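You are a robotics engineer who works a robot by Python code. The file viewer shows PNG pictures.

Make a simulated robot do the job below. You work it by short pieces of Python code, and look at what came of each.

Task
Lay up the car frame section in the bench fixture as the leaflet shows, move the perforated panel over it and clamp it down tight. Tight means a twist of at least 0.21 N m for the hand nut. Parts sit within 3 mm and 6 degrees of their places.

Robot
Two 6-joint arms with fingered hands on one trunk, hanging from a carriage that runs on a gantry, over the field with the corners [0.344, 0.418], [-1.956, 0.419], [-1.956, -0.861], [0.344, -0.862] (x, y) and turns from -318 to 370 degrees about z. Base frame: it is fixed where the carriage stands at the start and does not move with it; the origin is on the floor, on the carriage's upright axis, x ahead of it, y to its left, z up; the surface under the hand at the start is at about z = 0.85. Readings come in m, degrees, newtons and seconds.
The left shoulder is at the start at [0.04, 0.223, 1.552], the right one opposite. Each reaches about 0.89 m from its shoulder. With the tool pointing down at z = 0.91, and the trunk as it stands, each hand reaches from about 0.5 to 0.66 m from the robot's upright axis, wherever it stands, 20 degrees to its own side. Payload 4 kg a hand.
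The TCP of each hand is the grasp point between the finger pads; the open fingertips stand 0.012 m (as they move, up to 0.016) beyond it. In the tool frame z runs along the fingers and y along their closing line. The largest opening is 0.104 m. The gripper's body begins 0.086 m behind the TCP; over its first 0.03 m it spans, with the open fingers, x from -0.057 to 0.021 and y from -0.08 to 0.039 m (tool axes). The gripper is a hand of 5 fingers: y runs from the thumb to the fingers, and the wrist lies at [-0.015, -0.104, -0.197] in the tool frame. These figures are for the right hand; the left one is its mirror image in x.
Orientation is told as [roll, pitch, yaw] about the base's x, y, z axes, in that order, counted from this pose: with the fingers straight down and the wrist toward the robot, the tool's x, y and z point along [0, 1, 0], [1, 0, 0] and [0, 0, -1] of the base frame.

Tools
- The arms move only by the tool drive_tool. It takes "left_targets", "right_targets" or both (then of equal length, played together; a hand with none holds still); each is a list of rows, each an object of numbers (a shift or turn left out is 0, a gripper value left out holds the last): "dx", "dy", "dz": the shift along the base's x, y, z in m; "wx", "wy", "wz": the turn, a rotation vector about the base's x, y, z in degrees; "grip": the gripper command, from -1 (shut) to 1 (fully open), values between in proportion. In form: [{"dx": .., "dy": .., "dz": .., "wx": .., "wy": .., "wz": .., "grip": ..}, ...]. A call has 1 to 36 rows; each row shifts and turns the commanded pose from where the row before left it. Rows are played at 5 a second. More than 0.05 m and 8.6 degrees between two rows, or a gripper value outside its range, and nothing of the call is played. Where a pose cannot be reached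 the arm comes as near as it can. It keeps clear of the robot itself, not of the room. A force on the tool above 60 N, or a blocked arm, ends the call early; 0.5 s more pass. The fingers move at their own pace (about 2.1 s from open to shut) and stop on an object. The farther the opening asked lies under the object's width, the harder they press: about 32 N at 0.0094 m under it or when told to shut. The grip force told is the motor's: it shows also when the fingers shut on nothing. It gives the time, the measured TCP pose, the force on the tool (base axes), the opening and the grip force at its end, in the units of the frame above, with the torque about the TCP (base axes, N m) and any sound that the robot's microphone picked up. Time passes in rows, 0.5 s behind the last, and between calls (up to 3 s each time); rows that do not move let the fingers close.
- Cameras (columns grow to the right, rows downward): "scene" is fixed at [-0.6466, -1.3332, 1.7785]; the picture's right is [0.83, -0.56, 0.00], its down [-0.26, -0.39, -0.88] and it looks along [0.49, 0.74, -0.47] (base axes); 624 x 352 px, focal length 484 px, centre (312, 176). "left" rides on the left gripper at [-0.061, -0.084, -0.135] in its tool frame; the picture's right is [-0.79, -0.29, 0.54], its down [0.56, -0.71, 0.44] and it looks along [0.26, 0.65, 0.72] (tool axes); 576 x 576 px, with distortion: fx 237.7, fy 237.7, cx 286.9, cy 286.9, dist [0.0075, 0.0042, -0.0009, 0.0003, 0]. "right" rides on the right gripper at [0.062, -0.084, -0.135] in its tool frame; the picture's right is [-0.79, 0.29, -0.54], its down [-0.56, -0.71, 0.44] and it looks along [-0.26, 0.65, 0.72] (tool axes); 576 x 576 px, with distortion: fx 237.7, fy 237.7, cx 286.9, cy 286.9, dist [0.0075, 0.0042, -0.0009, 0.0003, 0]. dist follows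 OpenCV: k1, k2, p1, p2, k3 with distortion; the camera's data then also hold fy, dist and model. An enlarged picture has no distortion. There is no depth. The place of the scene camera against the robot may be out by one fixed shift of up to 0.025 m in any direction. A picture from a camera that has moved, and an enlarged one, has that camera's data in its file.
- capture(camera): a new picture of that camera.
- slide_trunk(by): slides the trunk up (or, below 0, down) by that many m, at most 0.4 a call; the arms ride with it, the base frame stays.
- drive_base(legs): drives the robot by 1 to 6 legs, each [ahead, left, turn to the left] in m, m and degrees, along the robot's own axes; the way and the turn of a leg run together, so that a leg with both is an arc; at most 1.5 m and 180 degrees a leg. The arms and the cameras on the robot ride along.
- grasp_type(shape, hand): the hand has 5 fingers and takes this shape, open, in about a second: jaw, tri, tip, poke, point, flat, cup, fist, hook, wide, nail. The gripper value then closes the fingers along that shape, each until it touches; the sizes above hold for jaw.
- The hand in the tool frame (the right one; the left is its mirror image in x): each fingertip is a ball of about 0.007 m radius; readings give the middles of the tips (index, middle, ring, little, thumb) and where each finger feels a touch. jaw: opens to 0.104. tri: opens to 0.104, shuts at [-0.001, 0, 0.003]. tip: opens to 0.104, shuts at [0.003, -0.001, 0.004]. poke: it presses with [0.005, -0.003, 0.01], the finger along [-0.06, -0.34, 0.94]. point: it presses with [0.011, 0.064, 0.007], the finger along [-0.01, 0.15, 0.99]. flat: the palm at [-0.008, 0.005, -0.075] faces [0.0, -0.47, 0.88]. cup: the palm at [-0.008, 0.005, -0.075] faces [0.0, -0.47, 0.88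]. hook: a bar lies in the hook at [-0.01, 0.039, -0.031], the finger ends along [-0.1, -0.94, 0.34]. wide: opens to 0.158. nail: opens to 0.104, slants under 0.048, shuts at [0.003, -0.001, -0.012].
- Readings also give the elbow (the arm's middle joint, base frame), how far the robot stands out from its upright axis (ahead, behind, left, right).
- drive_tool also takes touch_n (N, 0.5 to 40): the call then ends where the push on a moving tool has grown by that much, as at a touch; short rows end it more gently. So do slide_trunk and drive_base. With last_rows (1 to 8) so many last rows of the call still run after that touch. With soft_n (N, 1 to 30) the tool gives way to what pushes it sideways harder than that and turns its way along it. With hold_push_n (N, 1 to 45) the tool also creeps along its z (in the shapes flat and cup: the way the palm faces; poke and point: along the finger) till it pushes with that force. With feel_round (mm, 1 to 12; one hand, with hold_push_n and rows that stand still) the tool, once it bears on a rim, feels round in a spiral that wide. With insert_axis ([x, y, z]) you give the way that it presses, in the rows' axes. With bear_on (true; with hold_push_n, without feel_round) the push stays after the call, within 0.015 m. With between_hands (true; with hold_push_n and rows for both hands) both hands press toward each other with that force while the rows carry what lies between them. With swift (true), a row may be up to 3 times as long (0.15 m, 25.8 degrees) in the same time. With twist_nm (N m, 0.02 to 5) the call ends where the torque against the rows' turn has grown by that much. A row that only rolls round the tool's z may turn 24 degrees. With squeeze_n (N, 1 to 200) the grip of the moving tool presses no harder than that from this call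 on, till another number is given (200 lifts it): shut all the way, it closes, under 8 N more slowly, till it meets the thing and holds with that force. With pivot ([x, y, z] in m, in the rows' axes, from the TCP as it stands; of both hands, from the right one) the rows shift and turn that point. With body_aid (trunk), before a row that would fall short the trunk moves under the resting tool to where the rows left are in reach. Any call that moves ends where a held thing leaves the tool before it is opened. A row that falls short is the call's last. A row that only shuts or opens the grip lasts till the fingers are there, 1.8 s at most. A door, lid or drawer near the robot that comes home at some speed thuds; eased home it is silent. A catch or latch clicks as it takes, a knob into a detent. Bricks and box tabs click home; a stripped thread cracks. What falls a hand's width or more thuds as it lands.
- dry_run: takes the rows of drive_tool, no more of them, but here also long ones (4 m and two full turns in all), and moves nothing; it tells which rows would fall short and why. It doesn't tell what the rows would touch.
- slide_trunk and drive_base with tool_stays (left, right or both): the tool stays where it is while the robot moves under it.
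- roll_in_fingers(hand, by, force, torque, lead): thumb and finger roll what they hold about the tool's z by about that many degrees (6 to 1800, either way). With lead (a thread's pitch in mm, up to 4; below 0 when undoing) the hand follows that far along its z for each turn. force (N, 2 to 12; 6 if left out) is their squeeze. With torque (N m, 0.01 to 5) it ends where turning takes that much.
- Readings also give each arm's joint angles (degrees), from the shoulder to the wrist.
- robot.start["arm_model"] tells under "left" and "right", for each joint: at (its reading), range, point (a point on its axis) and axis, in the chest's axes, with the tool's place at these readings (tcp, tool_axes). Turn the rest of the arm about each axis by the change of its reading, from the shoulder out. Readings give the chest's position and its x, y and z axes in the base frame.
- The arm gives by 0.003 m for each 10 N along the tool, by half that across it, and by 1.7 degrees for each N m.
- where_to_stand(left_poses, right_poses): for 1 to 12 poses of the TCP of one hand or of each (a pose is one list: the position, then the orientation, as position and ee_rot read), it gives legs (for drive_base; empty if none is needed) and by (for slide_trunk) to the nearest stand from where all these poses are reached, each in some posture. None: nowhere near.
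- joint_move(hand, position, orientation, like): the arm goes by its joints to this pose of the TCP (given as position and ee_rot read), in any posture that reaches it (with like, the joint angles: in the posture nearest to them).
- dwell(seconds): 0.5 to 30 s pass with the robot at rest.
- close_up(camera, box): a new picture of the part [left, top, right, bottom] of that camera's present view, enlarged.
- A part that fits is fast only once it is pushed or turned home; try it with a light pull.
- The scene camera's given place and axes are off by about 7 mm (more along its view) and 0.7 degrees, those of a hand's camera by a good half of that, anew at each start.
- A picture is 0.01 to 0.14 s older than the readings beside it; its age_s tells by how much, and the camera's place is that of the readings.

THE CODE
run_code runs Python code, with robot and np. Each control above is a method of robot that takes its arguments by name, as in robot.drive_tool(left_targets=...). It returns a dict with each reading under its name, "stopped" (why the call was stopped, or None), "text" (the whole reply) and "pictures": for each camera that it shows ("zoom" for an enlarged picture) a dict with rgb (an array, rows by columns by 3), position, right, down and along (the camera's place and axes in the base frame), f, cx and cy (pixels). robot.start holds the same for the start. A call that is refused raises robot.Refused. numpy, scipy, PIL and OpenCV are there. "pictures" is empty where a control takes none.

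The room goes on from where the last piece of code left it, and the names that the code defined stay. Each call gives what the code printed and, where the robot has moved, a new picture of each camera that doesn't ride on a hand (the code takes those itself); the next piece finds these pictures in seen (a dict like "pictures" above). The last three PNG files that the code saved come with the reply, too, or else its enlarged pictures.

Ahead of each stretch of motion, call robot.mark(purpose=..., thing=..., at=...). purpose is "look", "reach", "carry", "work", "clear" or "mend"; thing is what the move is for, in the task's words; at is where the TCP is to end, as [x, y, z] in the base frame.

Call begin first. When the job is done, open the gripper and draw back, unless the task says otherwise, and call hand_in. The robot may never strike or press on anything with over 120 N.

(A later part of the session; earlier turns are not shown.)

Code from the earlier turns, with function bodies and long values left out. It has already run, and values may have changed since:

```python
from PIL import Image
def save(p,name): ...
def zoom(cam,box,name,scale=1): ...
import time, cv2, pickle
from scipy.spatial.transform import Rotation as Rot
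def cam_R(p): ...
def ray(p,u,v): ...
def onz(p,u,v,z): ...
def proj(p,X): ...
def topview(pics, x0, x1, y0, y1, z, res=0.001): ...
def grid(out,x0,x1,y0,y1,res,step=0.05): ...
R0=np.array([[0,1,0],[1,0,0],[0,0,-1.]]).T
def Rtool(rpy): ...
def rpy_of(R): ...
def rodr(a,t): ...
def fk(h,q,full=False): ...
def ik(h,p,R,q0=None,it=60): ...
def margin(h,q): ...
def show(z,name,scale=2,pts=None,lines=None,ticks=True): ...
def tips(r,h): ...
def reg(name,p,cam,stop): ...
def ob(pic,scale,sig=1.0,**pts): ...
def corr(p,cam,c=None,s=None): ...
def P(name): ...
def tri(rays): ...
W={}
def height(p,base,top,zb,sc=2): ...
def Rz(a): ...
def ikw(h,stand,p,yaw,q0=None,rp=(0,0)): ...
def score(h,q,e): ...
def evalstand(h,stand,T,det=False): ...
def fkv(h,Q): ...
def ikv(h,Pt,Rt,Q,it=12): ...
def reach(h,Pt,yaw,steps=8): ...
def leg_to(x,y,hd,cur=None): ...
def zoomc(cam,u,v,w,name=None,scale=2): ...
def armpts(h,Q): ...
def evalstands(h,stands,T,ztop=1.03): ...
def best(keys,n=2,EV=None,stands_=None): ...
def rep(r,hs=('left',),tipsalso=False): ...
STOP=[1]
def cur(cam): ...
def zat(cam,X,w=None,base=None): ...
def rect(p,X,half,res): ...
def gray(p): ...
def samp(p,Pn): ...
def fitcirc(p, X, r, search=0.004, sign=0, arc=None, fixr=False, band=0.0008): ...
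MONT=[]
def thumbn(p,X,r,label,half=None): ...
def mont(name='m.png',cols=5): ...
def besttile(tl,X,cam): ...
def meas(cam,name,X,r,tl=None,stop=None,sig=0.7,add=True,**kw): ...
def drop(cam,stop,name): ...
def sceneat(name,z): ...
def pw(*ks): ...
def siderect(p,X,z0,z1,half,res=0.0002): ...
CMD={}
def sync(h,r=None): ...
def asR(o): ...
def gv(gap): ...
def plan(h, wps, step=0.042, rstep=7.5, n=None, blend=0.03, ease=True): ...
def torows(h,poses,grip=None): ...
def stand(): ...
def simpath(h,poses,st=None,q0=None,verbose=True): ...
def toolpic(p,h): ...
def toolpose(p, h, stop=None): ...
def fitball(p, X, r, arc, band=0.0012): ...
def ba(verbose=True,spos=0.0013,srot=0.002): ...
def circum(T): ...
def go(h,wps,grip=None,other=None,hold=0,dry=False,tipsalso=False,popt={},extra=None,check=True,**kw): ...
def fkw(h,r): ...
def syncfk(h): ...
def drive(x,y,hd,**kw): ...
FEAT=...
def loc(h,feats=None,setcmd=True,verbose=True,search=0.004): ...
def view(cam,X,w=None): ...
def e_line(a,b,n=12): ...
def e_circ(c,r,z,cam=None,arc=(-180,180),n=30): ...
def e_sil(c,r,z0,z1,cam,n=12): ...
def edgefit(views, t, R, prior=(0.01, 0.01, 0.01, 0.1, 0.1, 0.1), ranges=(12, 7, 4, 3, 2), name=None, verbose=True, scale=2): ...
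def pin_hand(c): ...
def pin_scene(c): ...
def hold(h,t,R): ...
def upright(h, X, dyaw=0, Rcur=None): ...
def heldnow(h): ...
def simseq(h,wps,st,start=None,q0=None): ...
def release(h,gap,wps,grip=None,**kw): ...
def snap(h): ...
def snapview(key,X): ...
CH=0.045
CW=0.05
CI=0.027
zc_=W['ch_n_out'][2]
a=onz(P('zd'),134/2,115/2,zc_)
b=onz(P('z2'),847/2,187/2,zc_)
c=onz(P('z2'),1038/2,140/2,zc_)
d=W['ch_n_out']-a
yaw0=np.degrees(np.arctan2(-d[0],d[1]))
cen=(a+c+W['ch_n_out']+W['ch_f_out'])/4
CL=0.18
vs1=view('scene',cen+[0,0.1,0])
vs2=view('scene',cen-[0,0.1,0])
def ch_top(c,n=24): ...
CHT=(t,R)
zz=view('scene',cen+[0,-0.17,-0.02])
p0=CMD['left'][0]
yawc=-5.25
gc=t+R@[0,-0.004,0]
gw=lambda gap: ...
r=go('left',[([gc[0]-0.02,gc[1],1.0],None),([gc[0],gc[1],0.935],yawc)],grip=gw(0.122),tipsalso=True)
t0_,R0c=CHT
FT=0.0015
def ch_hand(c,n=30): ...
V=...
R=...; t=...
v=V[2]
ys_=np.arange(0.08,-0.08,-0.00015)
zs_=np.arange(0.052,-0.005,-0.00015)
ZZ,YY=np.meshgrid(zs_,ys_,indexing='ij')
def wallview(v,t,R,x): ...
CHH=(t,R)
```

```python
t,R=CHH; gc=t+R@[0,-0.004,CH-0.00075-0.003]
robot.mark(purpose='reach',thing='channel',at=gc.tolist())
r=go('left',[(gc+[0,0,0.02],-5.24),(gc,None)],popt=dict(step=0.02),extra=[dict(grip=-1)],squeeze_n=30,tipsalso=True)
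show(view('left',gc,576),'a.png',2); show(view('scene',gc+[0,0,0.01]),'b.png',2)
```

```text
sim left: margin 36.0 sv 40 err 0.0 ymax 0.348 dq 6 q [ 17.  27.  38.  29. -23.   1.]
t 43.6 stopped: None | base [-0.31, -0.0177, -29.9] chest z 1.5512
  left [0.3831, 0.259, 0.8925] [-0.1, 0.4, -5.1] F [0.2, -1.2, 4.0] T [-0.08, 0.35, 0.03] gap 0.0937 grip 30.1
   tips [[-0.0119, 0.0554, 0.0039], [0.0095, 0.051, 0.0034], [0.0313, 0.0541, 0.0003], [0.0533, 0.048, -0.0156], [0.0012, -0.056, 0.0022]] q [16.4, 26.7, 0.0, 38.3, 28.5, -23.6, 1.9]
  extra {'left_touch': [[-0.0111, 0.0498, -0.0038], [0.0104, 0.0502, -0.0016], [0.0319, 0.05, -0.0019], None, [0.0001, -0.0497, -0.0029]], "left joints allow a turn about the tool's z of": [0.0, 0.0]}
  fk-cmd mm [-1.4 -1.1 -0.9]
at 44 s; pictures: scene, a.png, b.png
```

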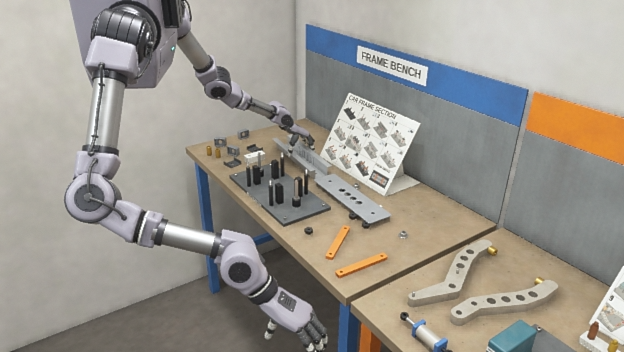

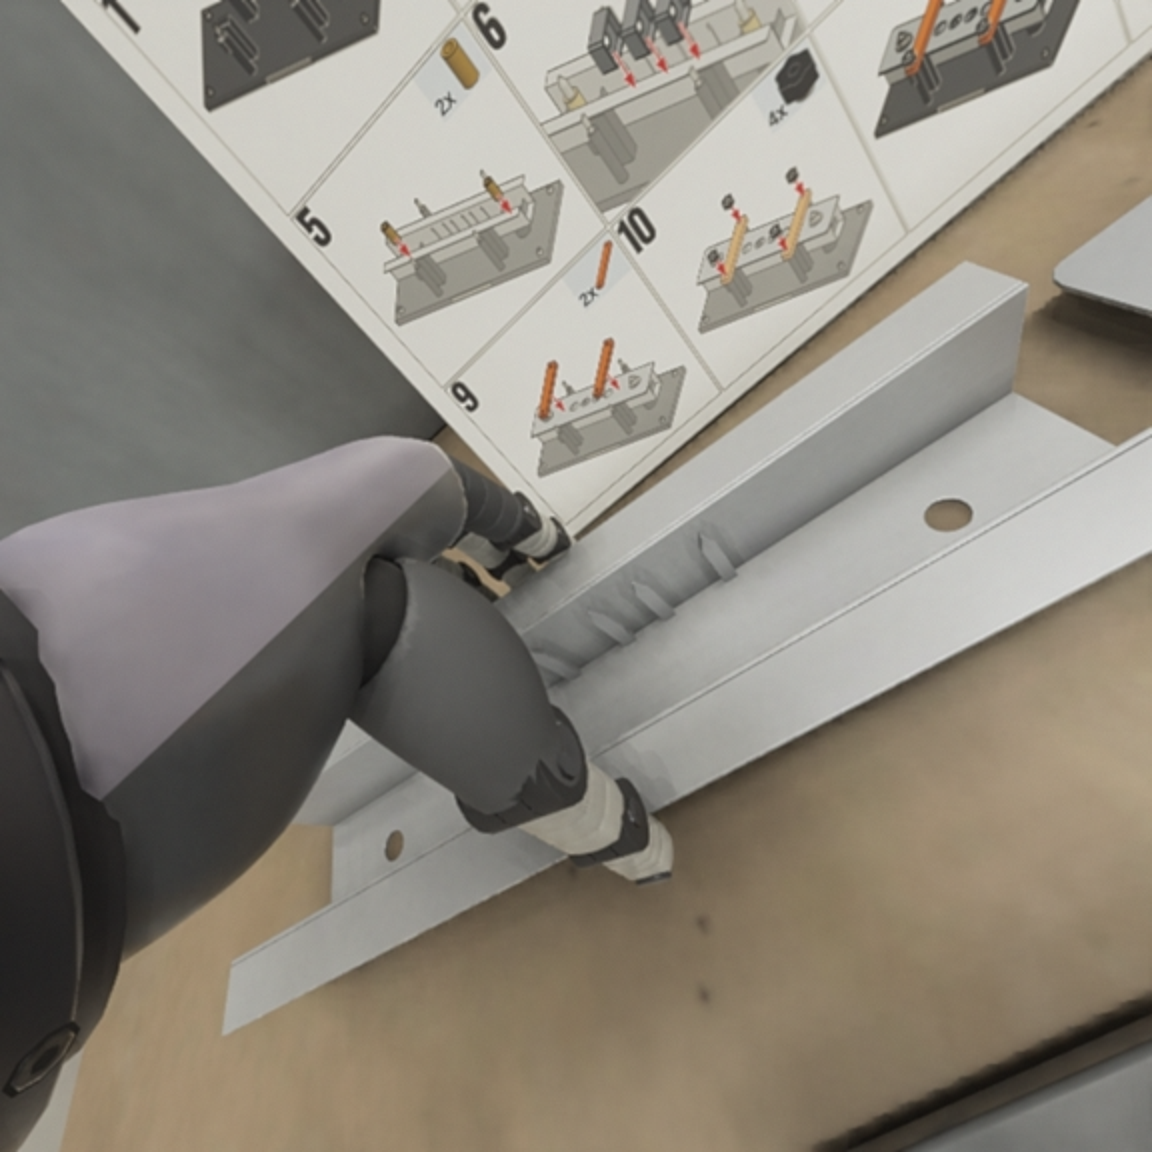

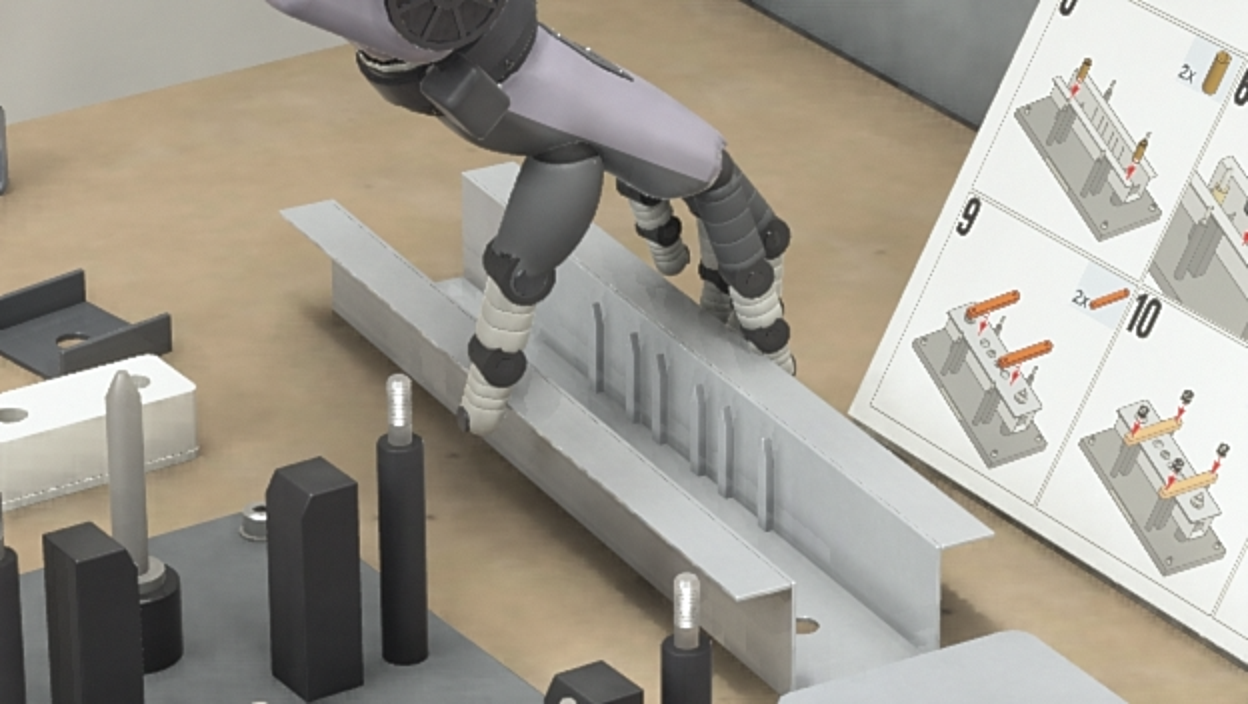

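```python
p0=CMD['left'][0]
robot.mark(purpose='carry',thing='channel',at=(p0+[0,0,0.03]).tolist())
r=go('left',[(p0+[0,0,0.03],None)],popt=dict(step=0.015),tipsalso=True)
tp,tR=loc('left'); MONT.clear()
def ch_held(c,n=30):
    E=[e_line([-CW,-CL,CH],[-CW,-0.02,CH],n),e_line([-CW,0.06,CH],[-CW,CL,CH],12),e_line([CW,-CL,CH],[CW,-0.03,CH],n),e_circ((0,0.135),.0066,FT,None,n=20),e_circ((0,-0.135),.0066,FT,None,n=20),
       e_line([-CW,CL,CH],[-CI-0.002,CL,CH],8),e_line([CW,-CL,CH],[CI+0.002,-CL,CH],8),e_line([CI,-CL,0.003],[CI,-CL,CH-0.003],8),e_line([CI-0.002,-CL,FT],[-0.005,-CL,FT],8),e_line([CI-0.002,CL,FT],[-0.01,CL,FT],8)]
    return E
t0_,R0c=CHH[0]+[-0.001,-0.001,0.029],CHH[1]
V=[view('left',t0_+R0c@[0,-0.14,0.03],190),view('left',t0_+R0c@[-0.01,0.16,0.02],150),view('left',t0_+R0c@[0,-0.05,0.04],240)]
t,R=edgefit([(v,ch_held) for v in V],t0_,R0c,prior=(.004,.004,.004,.03,.06,.02),ranges=(25,14,8,4,3,2),name='a.png',scale=1); hold('left',t,R)
show(view('scene',t+[0,0,0.03],150),'b.png',2)
```

```text
sim left: margin 38.1 sv 45 err 0.0 ymax 0.345 dq 5 q [ 10.  29.  51.  24. -30.  10.]
t 44.8 stopped: stopped in row 4 (left hand): the held thing left the tool; the commanded pose is now the measured one | base [-0.31, -0.0177, -29.9] chest z 1.5512
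  left [0.383, 0.2588, 0.9123] [0.4, 0.3, -5.0] F [-0.9, -0.5, 0.7] T [0.0, -0.01, 0.01] gap 0.016 grip 30.3
   tips [[-0.0069, 0.0117, 0.0024], [0.0099, 0.0048, 0.0004], [0.0294, 0.0418, -0.0006], [0.0504, 0.0313, -0.0115], [-0.0023, 0.0067, -0.006]] q [11.7, 28.0, 0.0, 48.0, 24.2, -28.2, 9.2]
  extra {"left joints allow a turn about the tool's z of": [20.0, -70.0], 'stopped in row 4 (left hand)': 'the held thing left the tool; the commanded pose is now the measured one'}
loc left [] 
  corr [0. 0. 0.] [0. 0. 0.] tool [0.3835 0.258  0.9148] [ 0.02  0.23 -5.15] -cmd [ 0.7 -0.8  2.3] [-0.31 -0.06 -0.13]
fit t [0.3819 0.2626 0.8786] rpy [-0.13 -4.88 -6.08] inl ['8/56', '6/46', '3/31'] sd [0.1  0.16 0.11] [0.07 0.14 0.04]
held [ 0.0045 -0.0019  0.0362] axis in tool [ 0.004  -0.0891 -0.996 ]
at 46 s; pictures: scene, a.png, b.png
```

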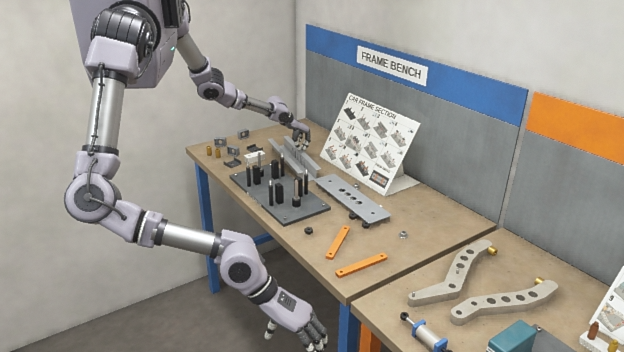

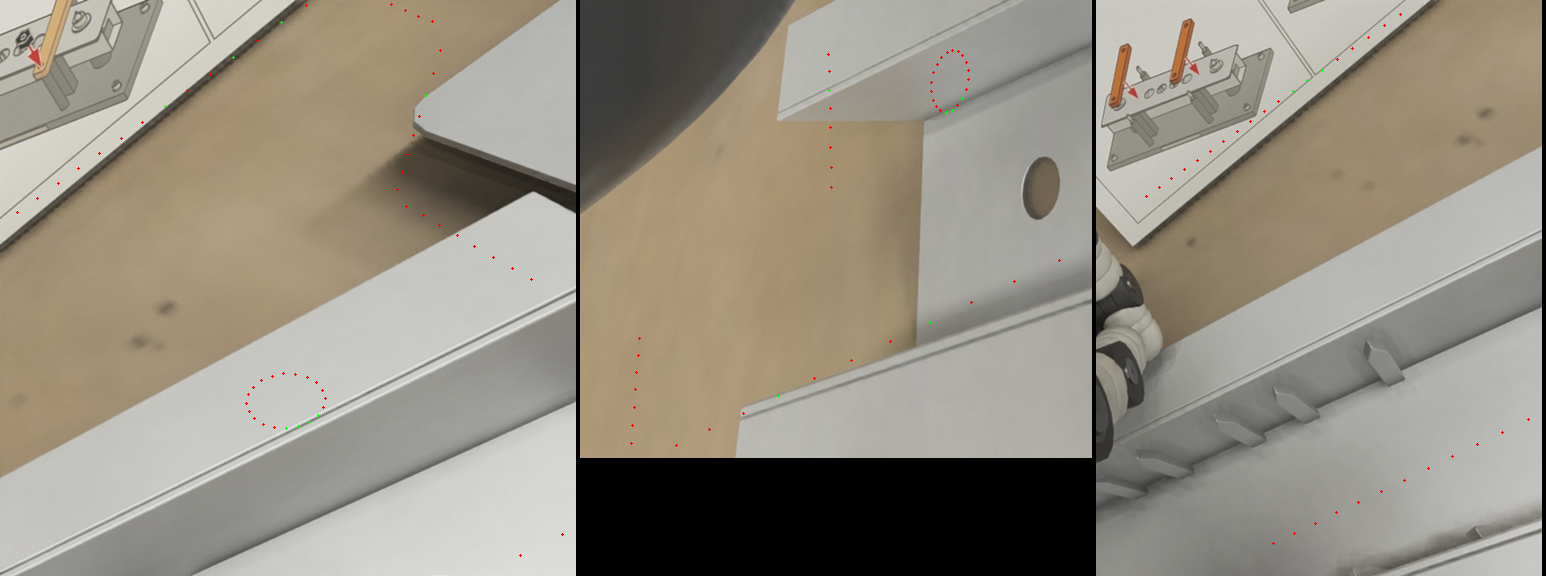

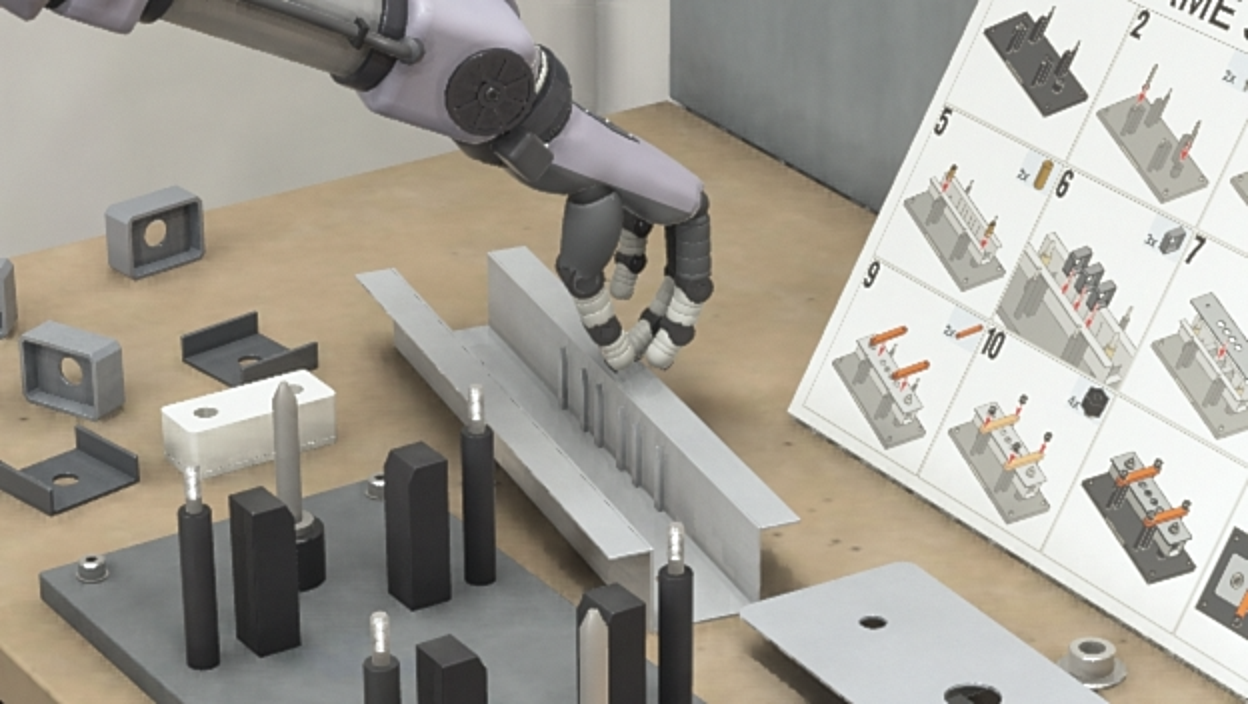

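```python
vs=view('scene',[0.345,0.26,0.88],150); zc_=0.896
a=onz(vs,357/2,275/2,zc_); b=onz(vs,610/2,557/2,zc_); c=onz(vs,799/2,520/2,zc_); d=onz(vs,526/2,247/2,zc_); print(a,b,c,d)
cen=(a+b+c+d)/4; e=a-b+d-c; yaw0=np.degrees(np.arctan2(-e[0],e[1])); print(cen,yaw0)
vs1=view('scene',cen+[0,0.1,0]); vs2=view('scene',cen-[0,0.1,0])
t,R=edgefit([(vs1,ch_top),(vs2,ch_top)],cen-[0,0,CH],Rz(yaw0),prior=(.005,.005,1e-5,1e-4,1e-4,.02),ranges=(8,4,3,2),name='a.png'); CHT=(t,R)
for k in ('pnL','pn4'): 
    v=view('scene',W[k]); print(k,(fitcirc(v,W[k],FEAT[k][0],search=0.002,sign=1)[0]-W[k])*1e3)
def Rtilt(yaw,th): return Rz(yaw)@Rot.from_euler('y',-th,degrees=True).as_matrix()@R0
print(Rtilt(0,13))
bx,by,hd,cz=stand(); yw=Rot.from_matrix(R).as_euler('xyz',degrees=True)[2]
for dx in (0,-0.04):
  for dz in (0,-0.04,-0.08,-0.12):
    st=(bx+dx,by,hd,cz+dz); g=t+[0,0,0.03]
    a,q,e=simseq('left',[(g+[0,0,0.06],Rtilt(yw,13)),(g,None)],st)
    b,q,e=simseq('left',[(g+[0,0,0.14],Rtilt(yw,13)),([.159,.074,1.02],Rtilt(0,13)),([.159,.074,.928],None)],st,list(e),q)
    print(dx,dz,a,'|',b,q.round(0))
```

```text
[0.2603 0.3874 0.896 ] [0.2084 0.0556 0.896 ] [0.3002 0.0377 0.896 ] [0.352  0.3695 0.896 ]
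[0.2802 0.2125 0.896 ] -8.87513188668144
fit t [0.2781 0.2043 0.851 ] rpy [ -0.    -0.   -10.03] inl ['31/65', '36/72'] sd [0.09 0.21 0.01] [0.01 0.01 0.04]
pnL [0.2896 0.1591 0.    ]
pn4 [-0.1708  0.1115  0.    ]
[[ 0.      0.9744  0.225 ]
 [ 1.      0.      0.    ]
 [ 0.      0.225  -0.9744]]
0 0 m 31 sv  0 e 10 y0.38 dq 32 | m  7 sv 12 e  0 y0.43 dq 15 [-22.  -1.  84. -57. -28.  73.]
0 -0.04 m 33 sv 29 e  0 y0.41 dq 12 | m  6 sv 44 e  0 y0.46 dq 10 [-24.  -3.  95. -47. -33.  59.]
0 -0.08 m 36 sv 55 e  0 y0.44 dq 11 | m  4 sv 66 e  0 y0.49 dq 13 [-25.  -5. 105. -40. -39.  49.]
0 -0.12 m 40 sv 74 e  0 y0.46 dq 10 | m  2 sv 42 e  0 y0.53 dq 16 [-26.  -6. 113. -36. -45.  41.]
-0.04 0 m 31 sv  4 e  5 y0.37 dq 20 | m 11 sv 22 e  0 y0.42 dq 13 [-16.   1.  81. -51. -29.  69.]
-0.04 -0.04 m 33 sv 36 e  0 y0.39 dq 12 | m 10 sv 49 e  0 y0.44 dq 10 [-19.   0.  92. -42. -35.  57.]
-0.04 -0.08 m 37 sv 59 e  0 y0.42 dq 11 | m  9 sv 70 e  0 y0.47 dq 11 [-20.  -1. 101. -36. -41.  48.]
-0.04 -0.12 m 40 sv 78 e  0 y0.44 dq 10 | m  9 sv 62 e  0 y0.50 dq 13 [-20.  -2. 110. -32. -48.  42.]
at 46 s; pictures: a.png
```

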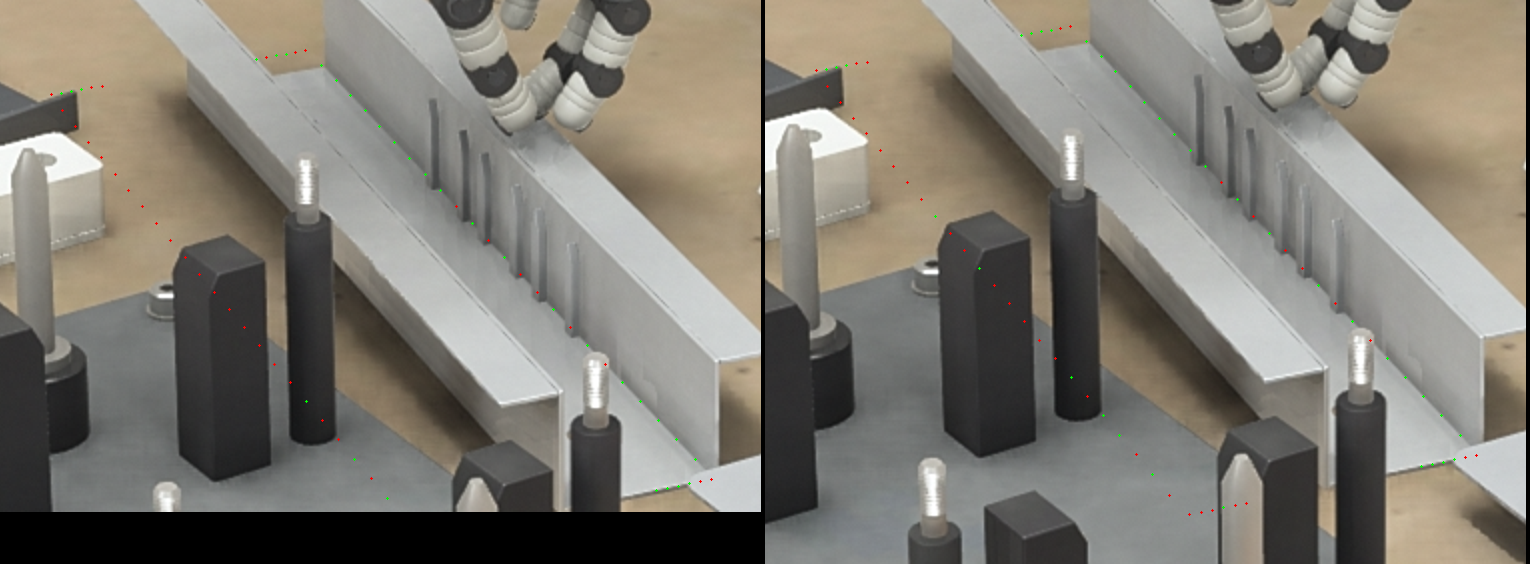

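```python
vs=view('scene',np.array([0.3819,0.2626,0.9086]),150)
a=onz(vs,357/2,275/2,zc_); b=onz(vs,610/2,557/2,zc_); c=onz(vs,799/2,520/2,zc_); d=onz(vs,526/2,247/2,zc_); print(a,b,c,d)
cen=(a+b+c+d)/4; e=a-b+d-c; yaw0=np.degrees(np.arctan2(-e[0],e[1])); print(cen,yaw0)
vs1=view('scene',cen+[0,0.1,0]); vs2=view('scene',cen-[0,0.1,0])
t,R=edgefit([(vs1,ch_top),(vs2,ch_top)],cen-[0,0,CH],Rz(yaw0),prior=(.005,.005,1e-5,1e-4,1e-4,.02),ranges=(8,4,3,2),name='a.png'); CHT=(t,R)
bx,by,hd,cz=stand(); yw=Rot.from_matrix(R).as_euler('xyz',degrees=True)[2]
for dx in (0,-0.04):
  for dz in (0,-0.04,-0.07,-0.10):
    st=(bx+dx,by,hd,cz+dz); g=t+[0,0,0.03]
    a,q,e=simseq('left',[(g+[0,0,0.06],Rtilt(yw,13)),(g,None)],st)
    b,q,e=simseq('left',[(g+[0,0,0.14],Rtilt(yw,13)),([.159,.074,1.02],Rtilt(0,13)),([.159,.074,.928],None)],st,list(e),q)
    print(dx,dz,a,'|',b,q.round(0))
```

```text
[0.3304 0.4514 0.896 ] [0.2673 0.0985 0.896 ] [0.3637 0.0807 0.896 ] [0.4273 0.4337 0.896 ]
[0.3472 0.2661 0.896 ] -10.177921730712404
fit t [0.347  0.2665 0.851 ] rpy [  0.01  -0.   -10.06] inl ['66/72', '66/72'] sd [0.06 0.16 0.01] [0.01 0.01 0.03]
0 0 m 38 sv 20 e  0 y0.39 dq 15 | m  7 sv 27 e  0 y0.45 dq 16 [-22.  -1.  84. -57. -28.  73.]
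0 -0.04 m 40 sv 33 e  0 y0.42 dq  9 | m  6 sv 41 e  0 y0.48 dq 10 [-24.  -3.  95. -47. -33.  59.]
0 -0.07 m 42 sv 44 e  0 y0.44 dq  8 | m  4 sv 51 e  0 y0.50 dq 12 [-25.  -4. 102. -42. -37.  51.]
0 -0.1 m 46 sv 54 e  0 y0.46 dq  8 | m  3 sv 44 e  0 y0.53 dq 14 [-26.  -5. 109. -38. -42.  45.]
-0.04 0 m 34 sv 12 e  0 y0.37 dq 25 | m 11 sv 24 e  0 y0.43 dq 30 [-16.   1.  81. -51. -29.  69.]
-0.04 -0.04 m 40 sv 31 e  0 y0.39 dq 11 | m 10 sv 40 e  0 y0.46 dq 11 [-19.   0.  92. -42. -35.  57.]
-0.04 -0.07 m 42 sv 43 e  0 y0.41 dq  8 | m  9 sv 51 e  0 y0.48 dq 11 [-20.  -1.  99. -37. -39.  50.]
-0.04 -0.1 m 45 sv 54 e  0 y0.43 dq  8 | m  9 sv 61 e  0 y0.50 dq 12 [-20.  -1. 106. -34. -44.  45.]
at 46 s; pictures: a.png
```

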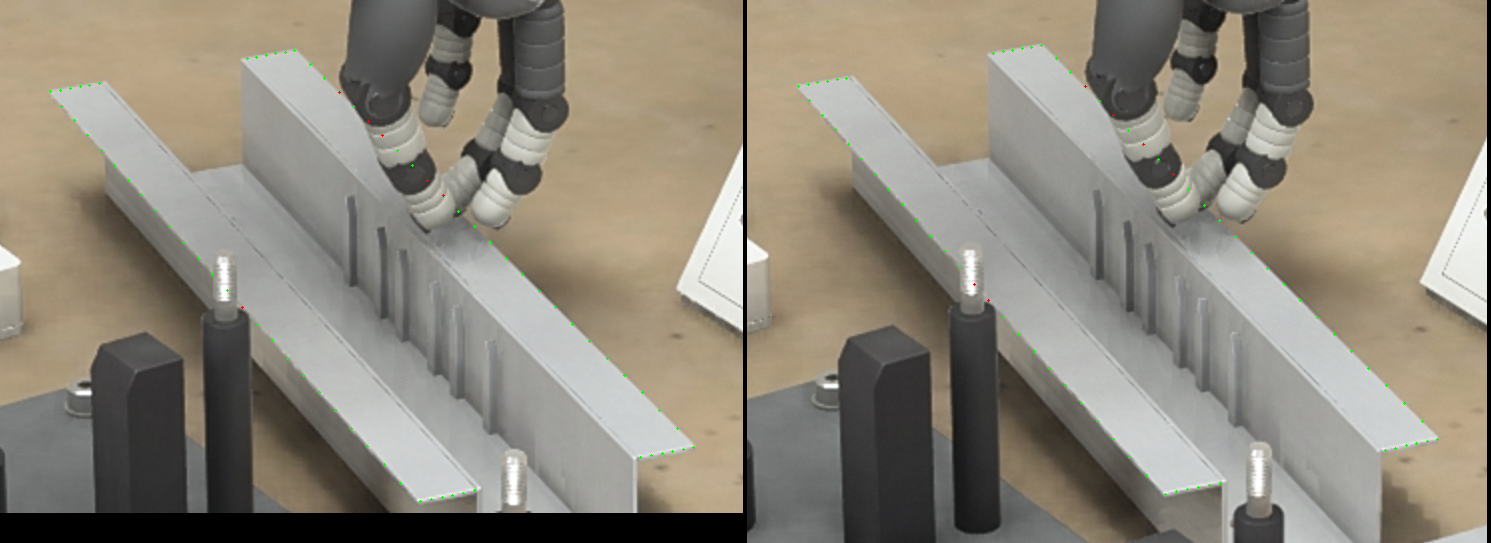

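```python
t,R=CHT; Rg=Rtilt(yw,13); Cc=t+[0,0,CH-0.00075]; OFFC=np.array([0.005,0.005,-0.015]); gc=Cc-Rg@OFFC; print(gc)
p0=CMD['left'][0]
robot.mark(purpose='mend',thing='channel',at=(gc+[0,0,0.045]).tolist())
r=go('left',[(p0+[-0.003,0,0.03],None),(gc+[0,0,0.045+0.06],Rg)],grip=gw(0.125),hold=4,tipsalso=True)
r=robot.slide_trunk(by=-0.06); rep(r,('left','right'),True); STOP[0]+=1; syncfk('left'); syncfk('right')
tp,tR=loc('left'); MONT.clear()
vh=view('left',gc,576); show(vh,'a.png',2); vs=view('scene',gc+[0,0,0.04]); show(vs,'b.png',2)
V=[view('left',t+R@[0,-0.14,0.03],190),view('left',t+R@[-0.01,0.16,0.02],150),view('left',t+R@[0,-0.05,0.04],240)]
t,R=edgefit([(v,ch_held) for v in V],t,R,prior=(.004,.004,.004,.004,.004,.01),ranges=(14,8,4,3,2),name='c.png',scale=1); CHH=(t,R)
```

```text
[0.3446 0.2619 0.8795]
sim left: margin 40.3 sv 56 err 0.0 ymax 0.428 dq 11 q [-13.  35.  77.   9. -20.  34.]
t 47.6 stopped: None | base [-0.3099, -0.0177, -29.9] chest z 1.5512
  left [0.3462, 0.264, 0.9837] [0.1, -12.9, -10.1] F [-0.8, 0.1, 0.4] T [0.03, 0.01, 0.02] gap 0.125 grip 0.1
   tips [[-0.0124, 0.0677, -0.0028], [0.0104, 0.0693, -0.0015], [0.0325, 0.0696, -0.0058], [0.0568, 0.062, -0.0234], [0.0, -0.0706, -0.0044]] q [-12.4, 34.5, 0.0, 76.7, 9.1, -19.8, 34.1]
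  extra {'left_mean force': [0.19, 0.01, 0.16], 'right_mean force': [-0.44, 0.03, -0.35], "left joints allow a turn about the tool's z of": [0.0, -170.0]}
  fk-cmd mm [ 0.4  1.3 -3.2]
t 48.9 stopped: None | base [-0.3099, -0.0177, -29.9] chest z 1.4912
  left [0.3465, 0.2624, 0.9227] [0.1, -12.9, -10.1] F [0.2, 0.0, 0.3] T [-0.01, 0.04, -0.02] gap 0.1252 grip 0.1
   tips [[-0.0117, 0.0693, -0.0043], [0.0109, 0.0699, -0.0019], [0.032, 0.07, -0.0062], [0.057, 0.0636, -0.0239], [0.0, -0.0706, -0.0044]] q [-12.5, 34.5, 0.0, 76.9, 8.9, -19.9, 34.4]
  right [-0.2366, -0.668, 0.9156] [-0.1, -0.1, -44.8] F [0.2, -1.2, -0.1] T [-0.01, -0.02, -0.01] gap 0.1038 grip 0.1
   tips [[0.0116, 0.0576, 0.003], [-0.0103, 0.0585, 0.0041], [-0.0309, 0.0583, -0.0004], [-0.0556, 0.0546, -0.018], [0.0001, -0.0589, 0.0016]] q [-16.0, 36.9, 0.0, 87.0, 24.2, -36.0, 21.1]
loc left [('scFL', 0.0), ('col1', 0.0)] 
  corr [-1.6  1.3  0. ] [0.02 0.03 0.08] tool [0.3451 0.262  0.9241] [  0.07 -12.9  -10.08] -cmd [ 0.2 -0.4  2. ] [-0.02 -0.06 -0.03]
fit t [0.3475 0.2678 0.851 ] rpy [  0.01  -0.27 -10.1 ] inl ['57/72', '20/48', '47/49'] sd [0.06 0.09 0.03] [0.03 0.05 0.02]
at 49 s; pictures: scene, a.png, b.png, c.png
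```

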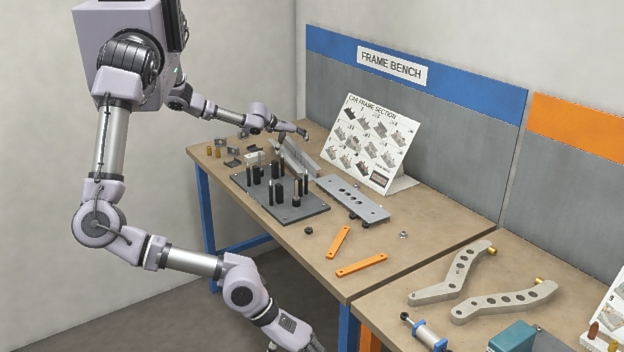

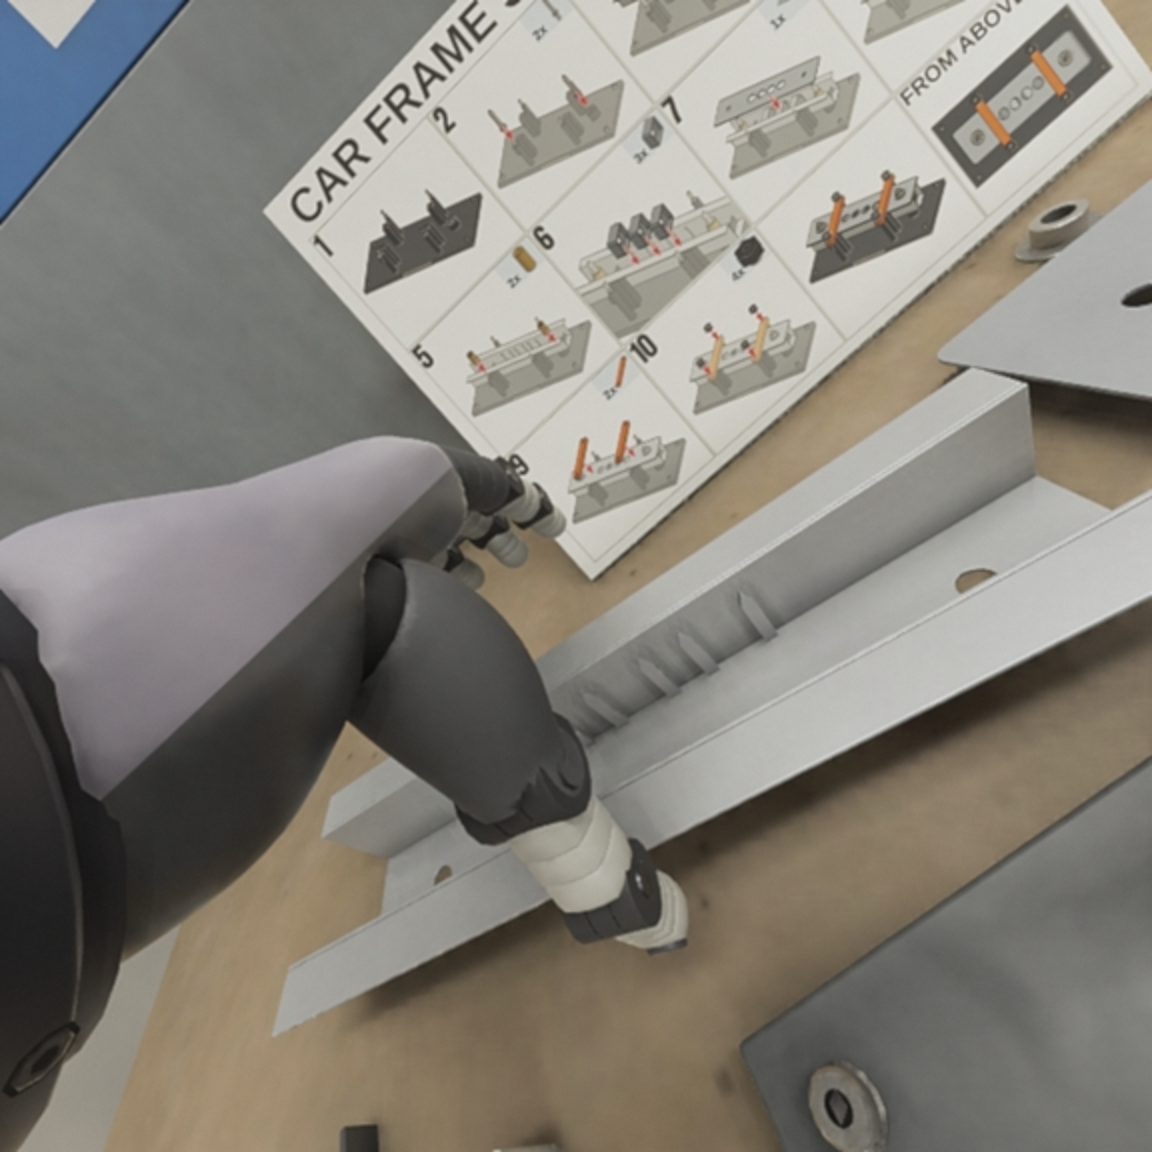

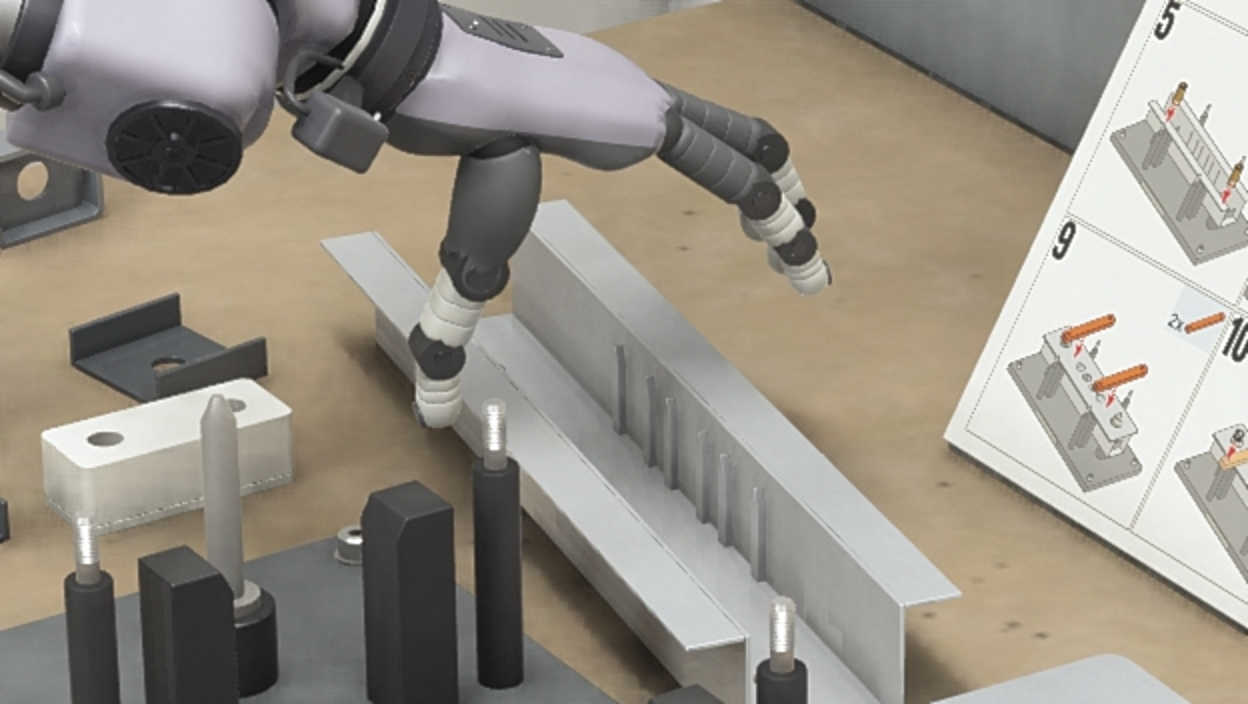

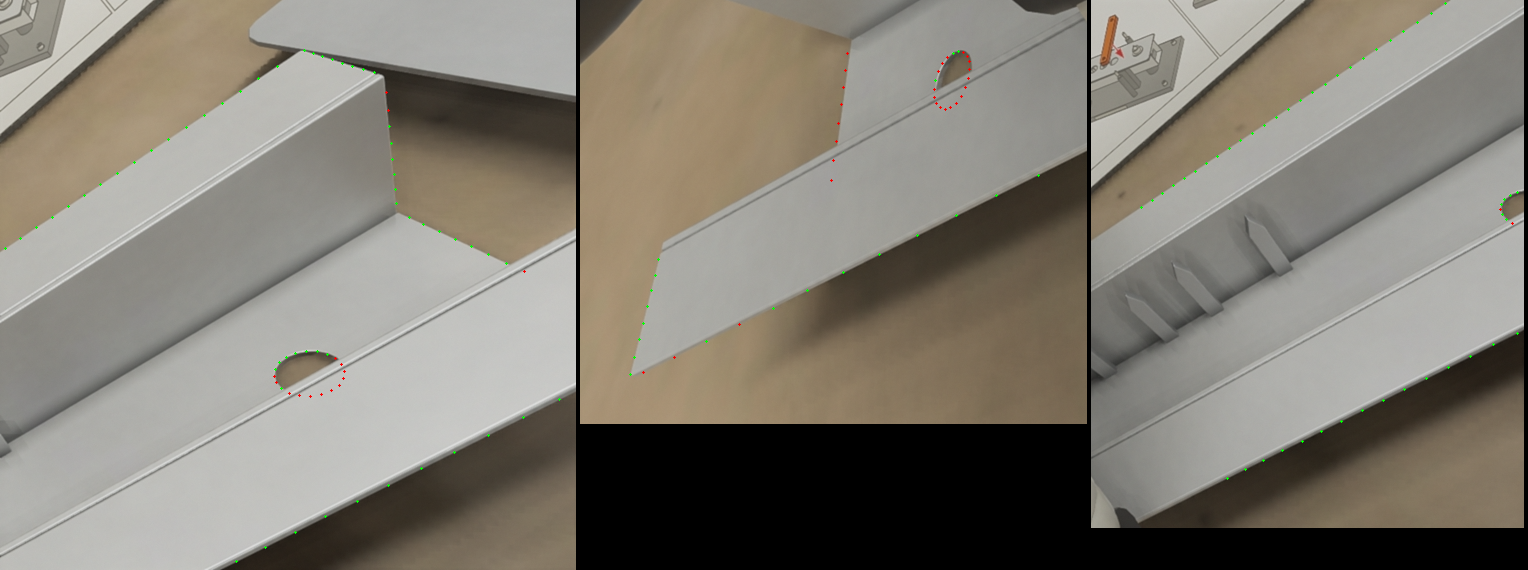

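```python
t,R=CHH; Rg=Rtilt(-10.1,13); gc=t+[0,0,CH-0.00075]-Rg@np.array([0.005,0.005,-0.0165]); print(gc)
robot.mark(purpose='mend',thing='channel',at=gc.tolist())
r=go('left',[(gc+[0,0,0.025],Rg),(gc,None)],popt=dict(step=0.02),extra=[dict(grip=gw(0.084)),dict(),dict()],squeeze_n=32,tipsalso=True)
vs=view('scene',gc+[0,0,0.03]); show(vs,'b.png',2); show(view('left',gc,300),'a.png',2)
```

```text
[0.3455 0.2631 0.878 ]
sim left: margin 41.0 sv 39 err 0.0 ymax 0.421 dq 4 q [ -7.  30.  66.  13. -14.  25.]
t 51.6 stopped: None | base [-0.31, -0.0176, -29.9] chest z 1.4912
  left [0.3448, 0.2643, 0.8772] [-0.1, -13.4, -10.1] F [-3.7, -0.6, 3.8] T [-0.15, -0.3, -0.14] gap 0.0968 grip 31.9
   tips [[-0.0109, 0.0618, 0.001], [0.0095, 0.0586, 0.0038], [0.0312, 0.0614, -0.0013], [0.0537, 0.0505, -0.0156], [0.0005, -0.0485, 0.005]] q [-7.3, 30.0, 0.0, 65.6, 12.2, -12.6, 25.6]
  extra {'left_mean force': [-3.75, -0.02, 3.23], 'left_touch': [[-0.0114, 0.0569, -0.0051], [0.0106, 0.0553, -0.0041], [0.0312, 0.0569, -0.0053], None, [-0.0022, -0.0394, -0.0278]], 'right_mean force': [-0.31, -0.2, 0.14], "left joints allow a turn about the tool's z of": [0.0, 0.0]}
  fk-cmd mm [-1.8 -0.  -0.7]
at 52 s; pictures: scene, b.png, a.png
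```

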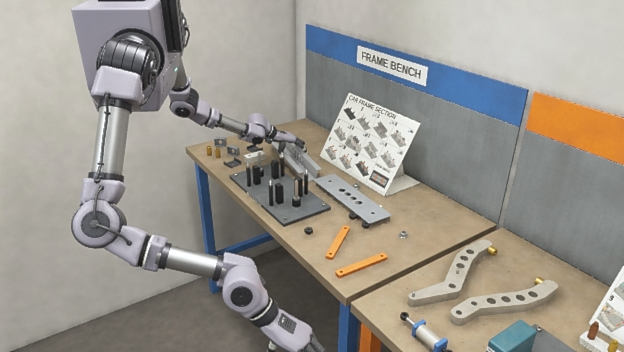

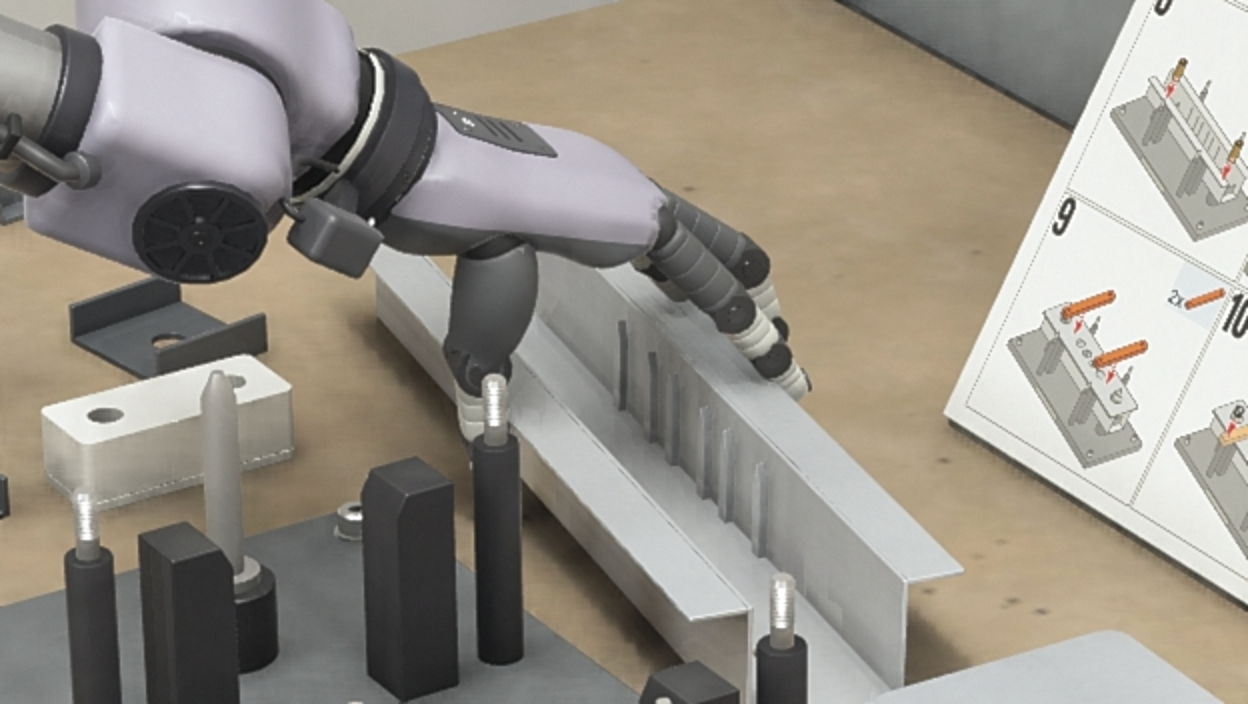

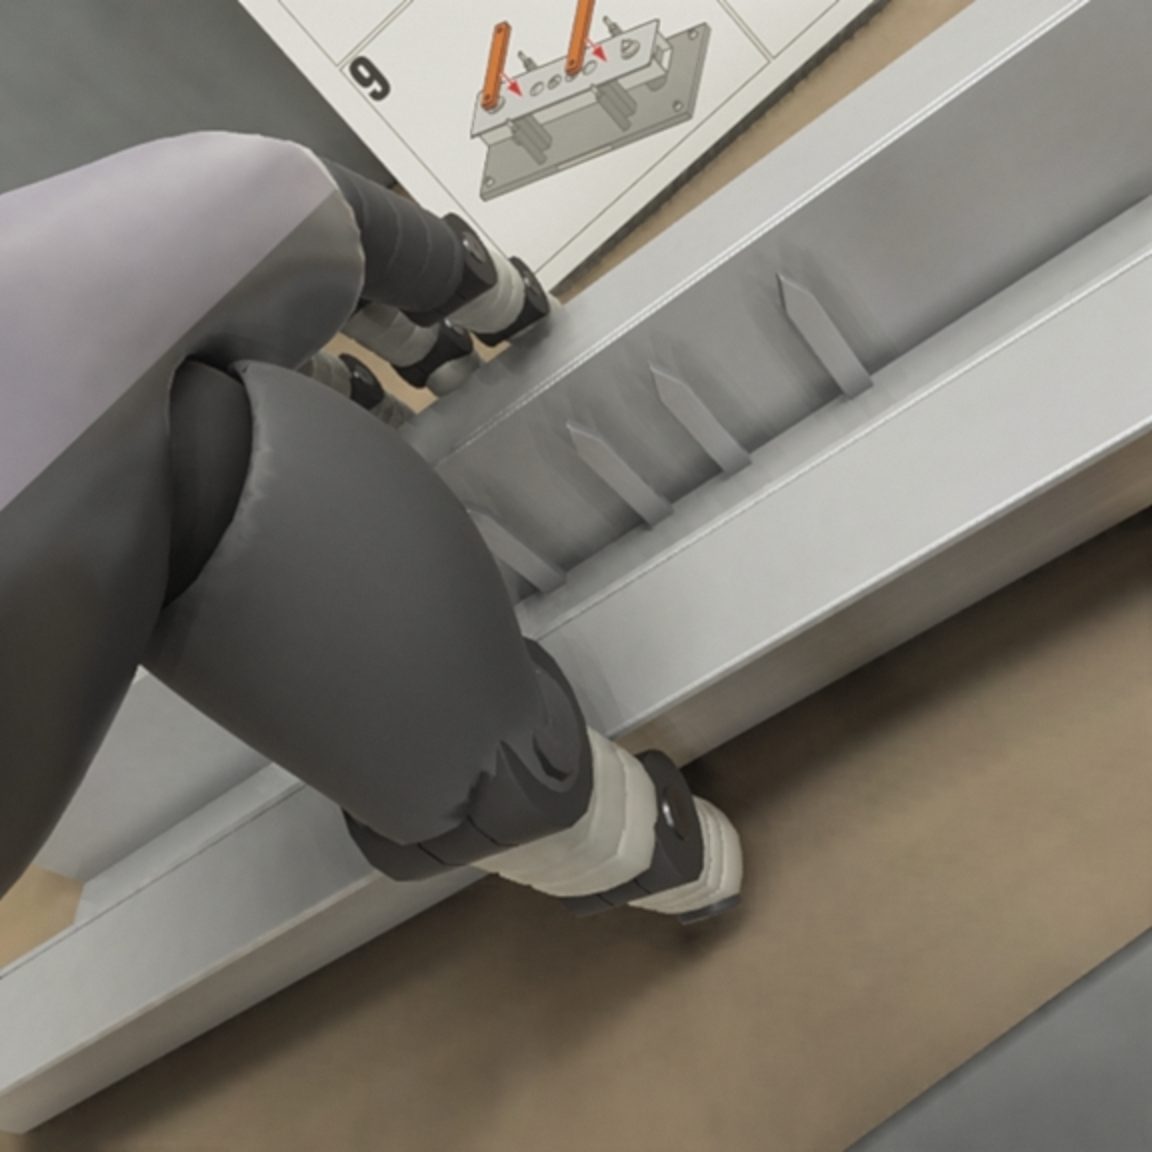

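```python
p0=CMD['left'][0]
robot.mark(purpose='carry',thing='channel',at=(p0+[0,0,0.01]).tolist())
r=go('left',[(p0+[0,0,0.010],None)],popt=dict(step=0.004),hold=2,tipsalso=True)
vs=view('scene',gc+[0,0,0.03]); show(vs,'b.png',2); show(view('left',gc+[0,0,0.01],300),'a.png',2)
```

```text
sim left: margin 41.1 sv 40 err 0.0 ymax 0.401 dq 1 q [ -8.  31.  68.  12. -15.  27.]
t 53.3 stopped: stopped in row 6 (left hand): the held thing left the tool; the commanded pose is now the measured one | base [-0.3099, -0.0177, -29.9] chest z 1.4912
  left [0.3452, 0.2645, 0.8836] [0.1, -12.9, -10.0] F [-0.2, -1.0, -0.8] T [0.04, 0.02, 0.01] gap 0.065 grip 0.1
   tips [[-0.0094, 0.0389, 0.0045], [0.0098, 0.0387, 0.0042], [0.0289, 0.039, 0.0014], [0.0504, 0.0401, -0.0117], [-0.0007, -0.043, 0.0036]] q [-8.0, 30.8, 0.0, 67.4, 11.5, -14.3, 27.1]
  extra {'left_mean force': [-4.0, 0.58, 3.87], 'right_mean force': [-0.29, -0.53, -0.29], "left joints allow a turn about the tool's z of": [0.0, 0.0], 'stopped in row 6 (left hand)': 'the held thing left the tool; the commanded pose is now the measured one'}
at 54 s; pictures: scene, b.png, a.png
```

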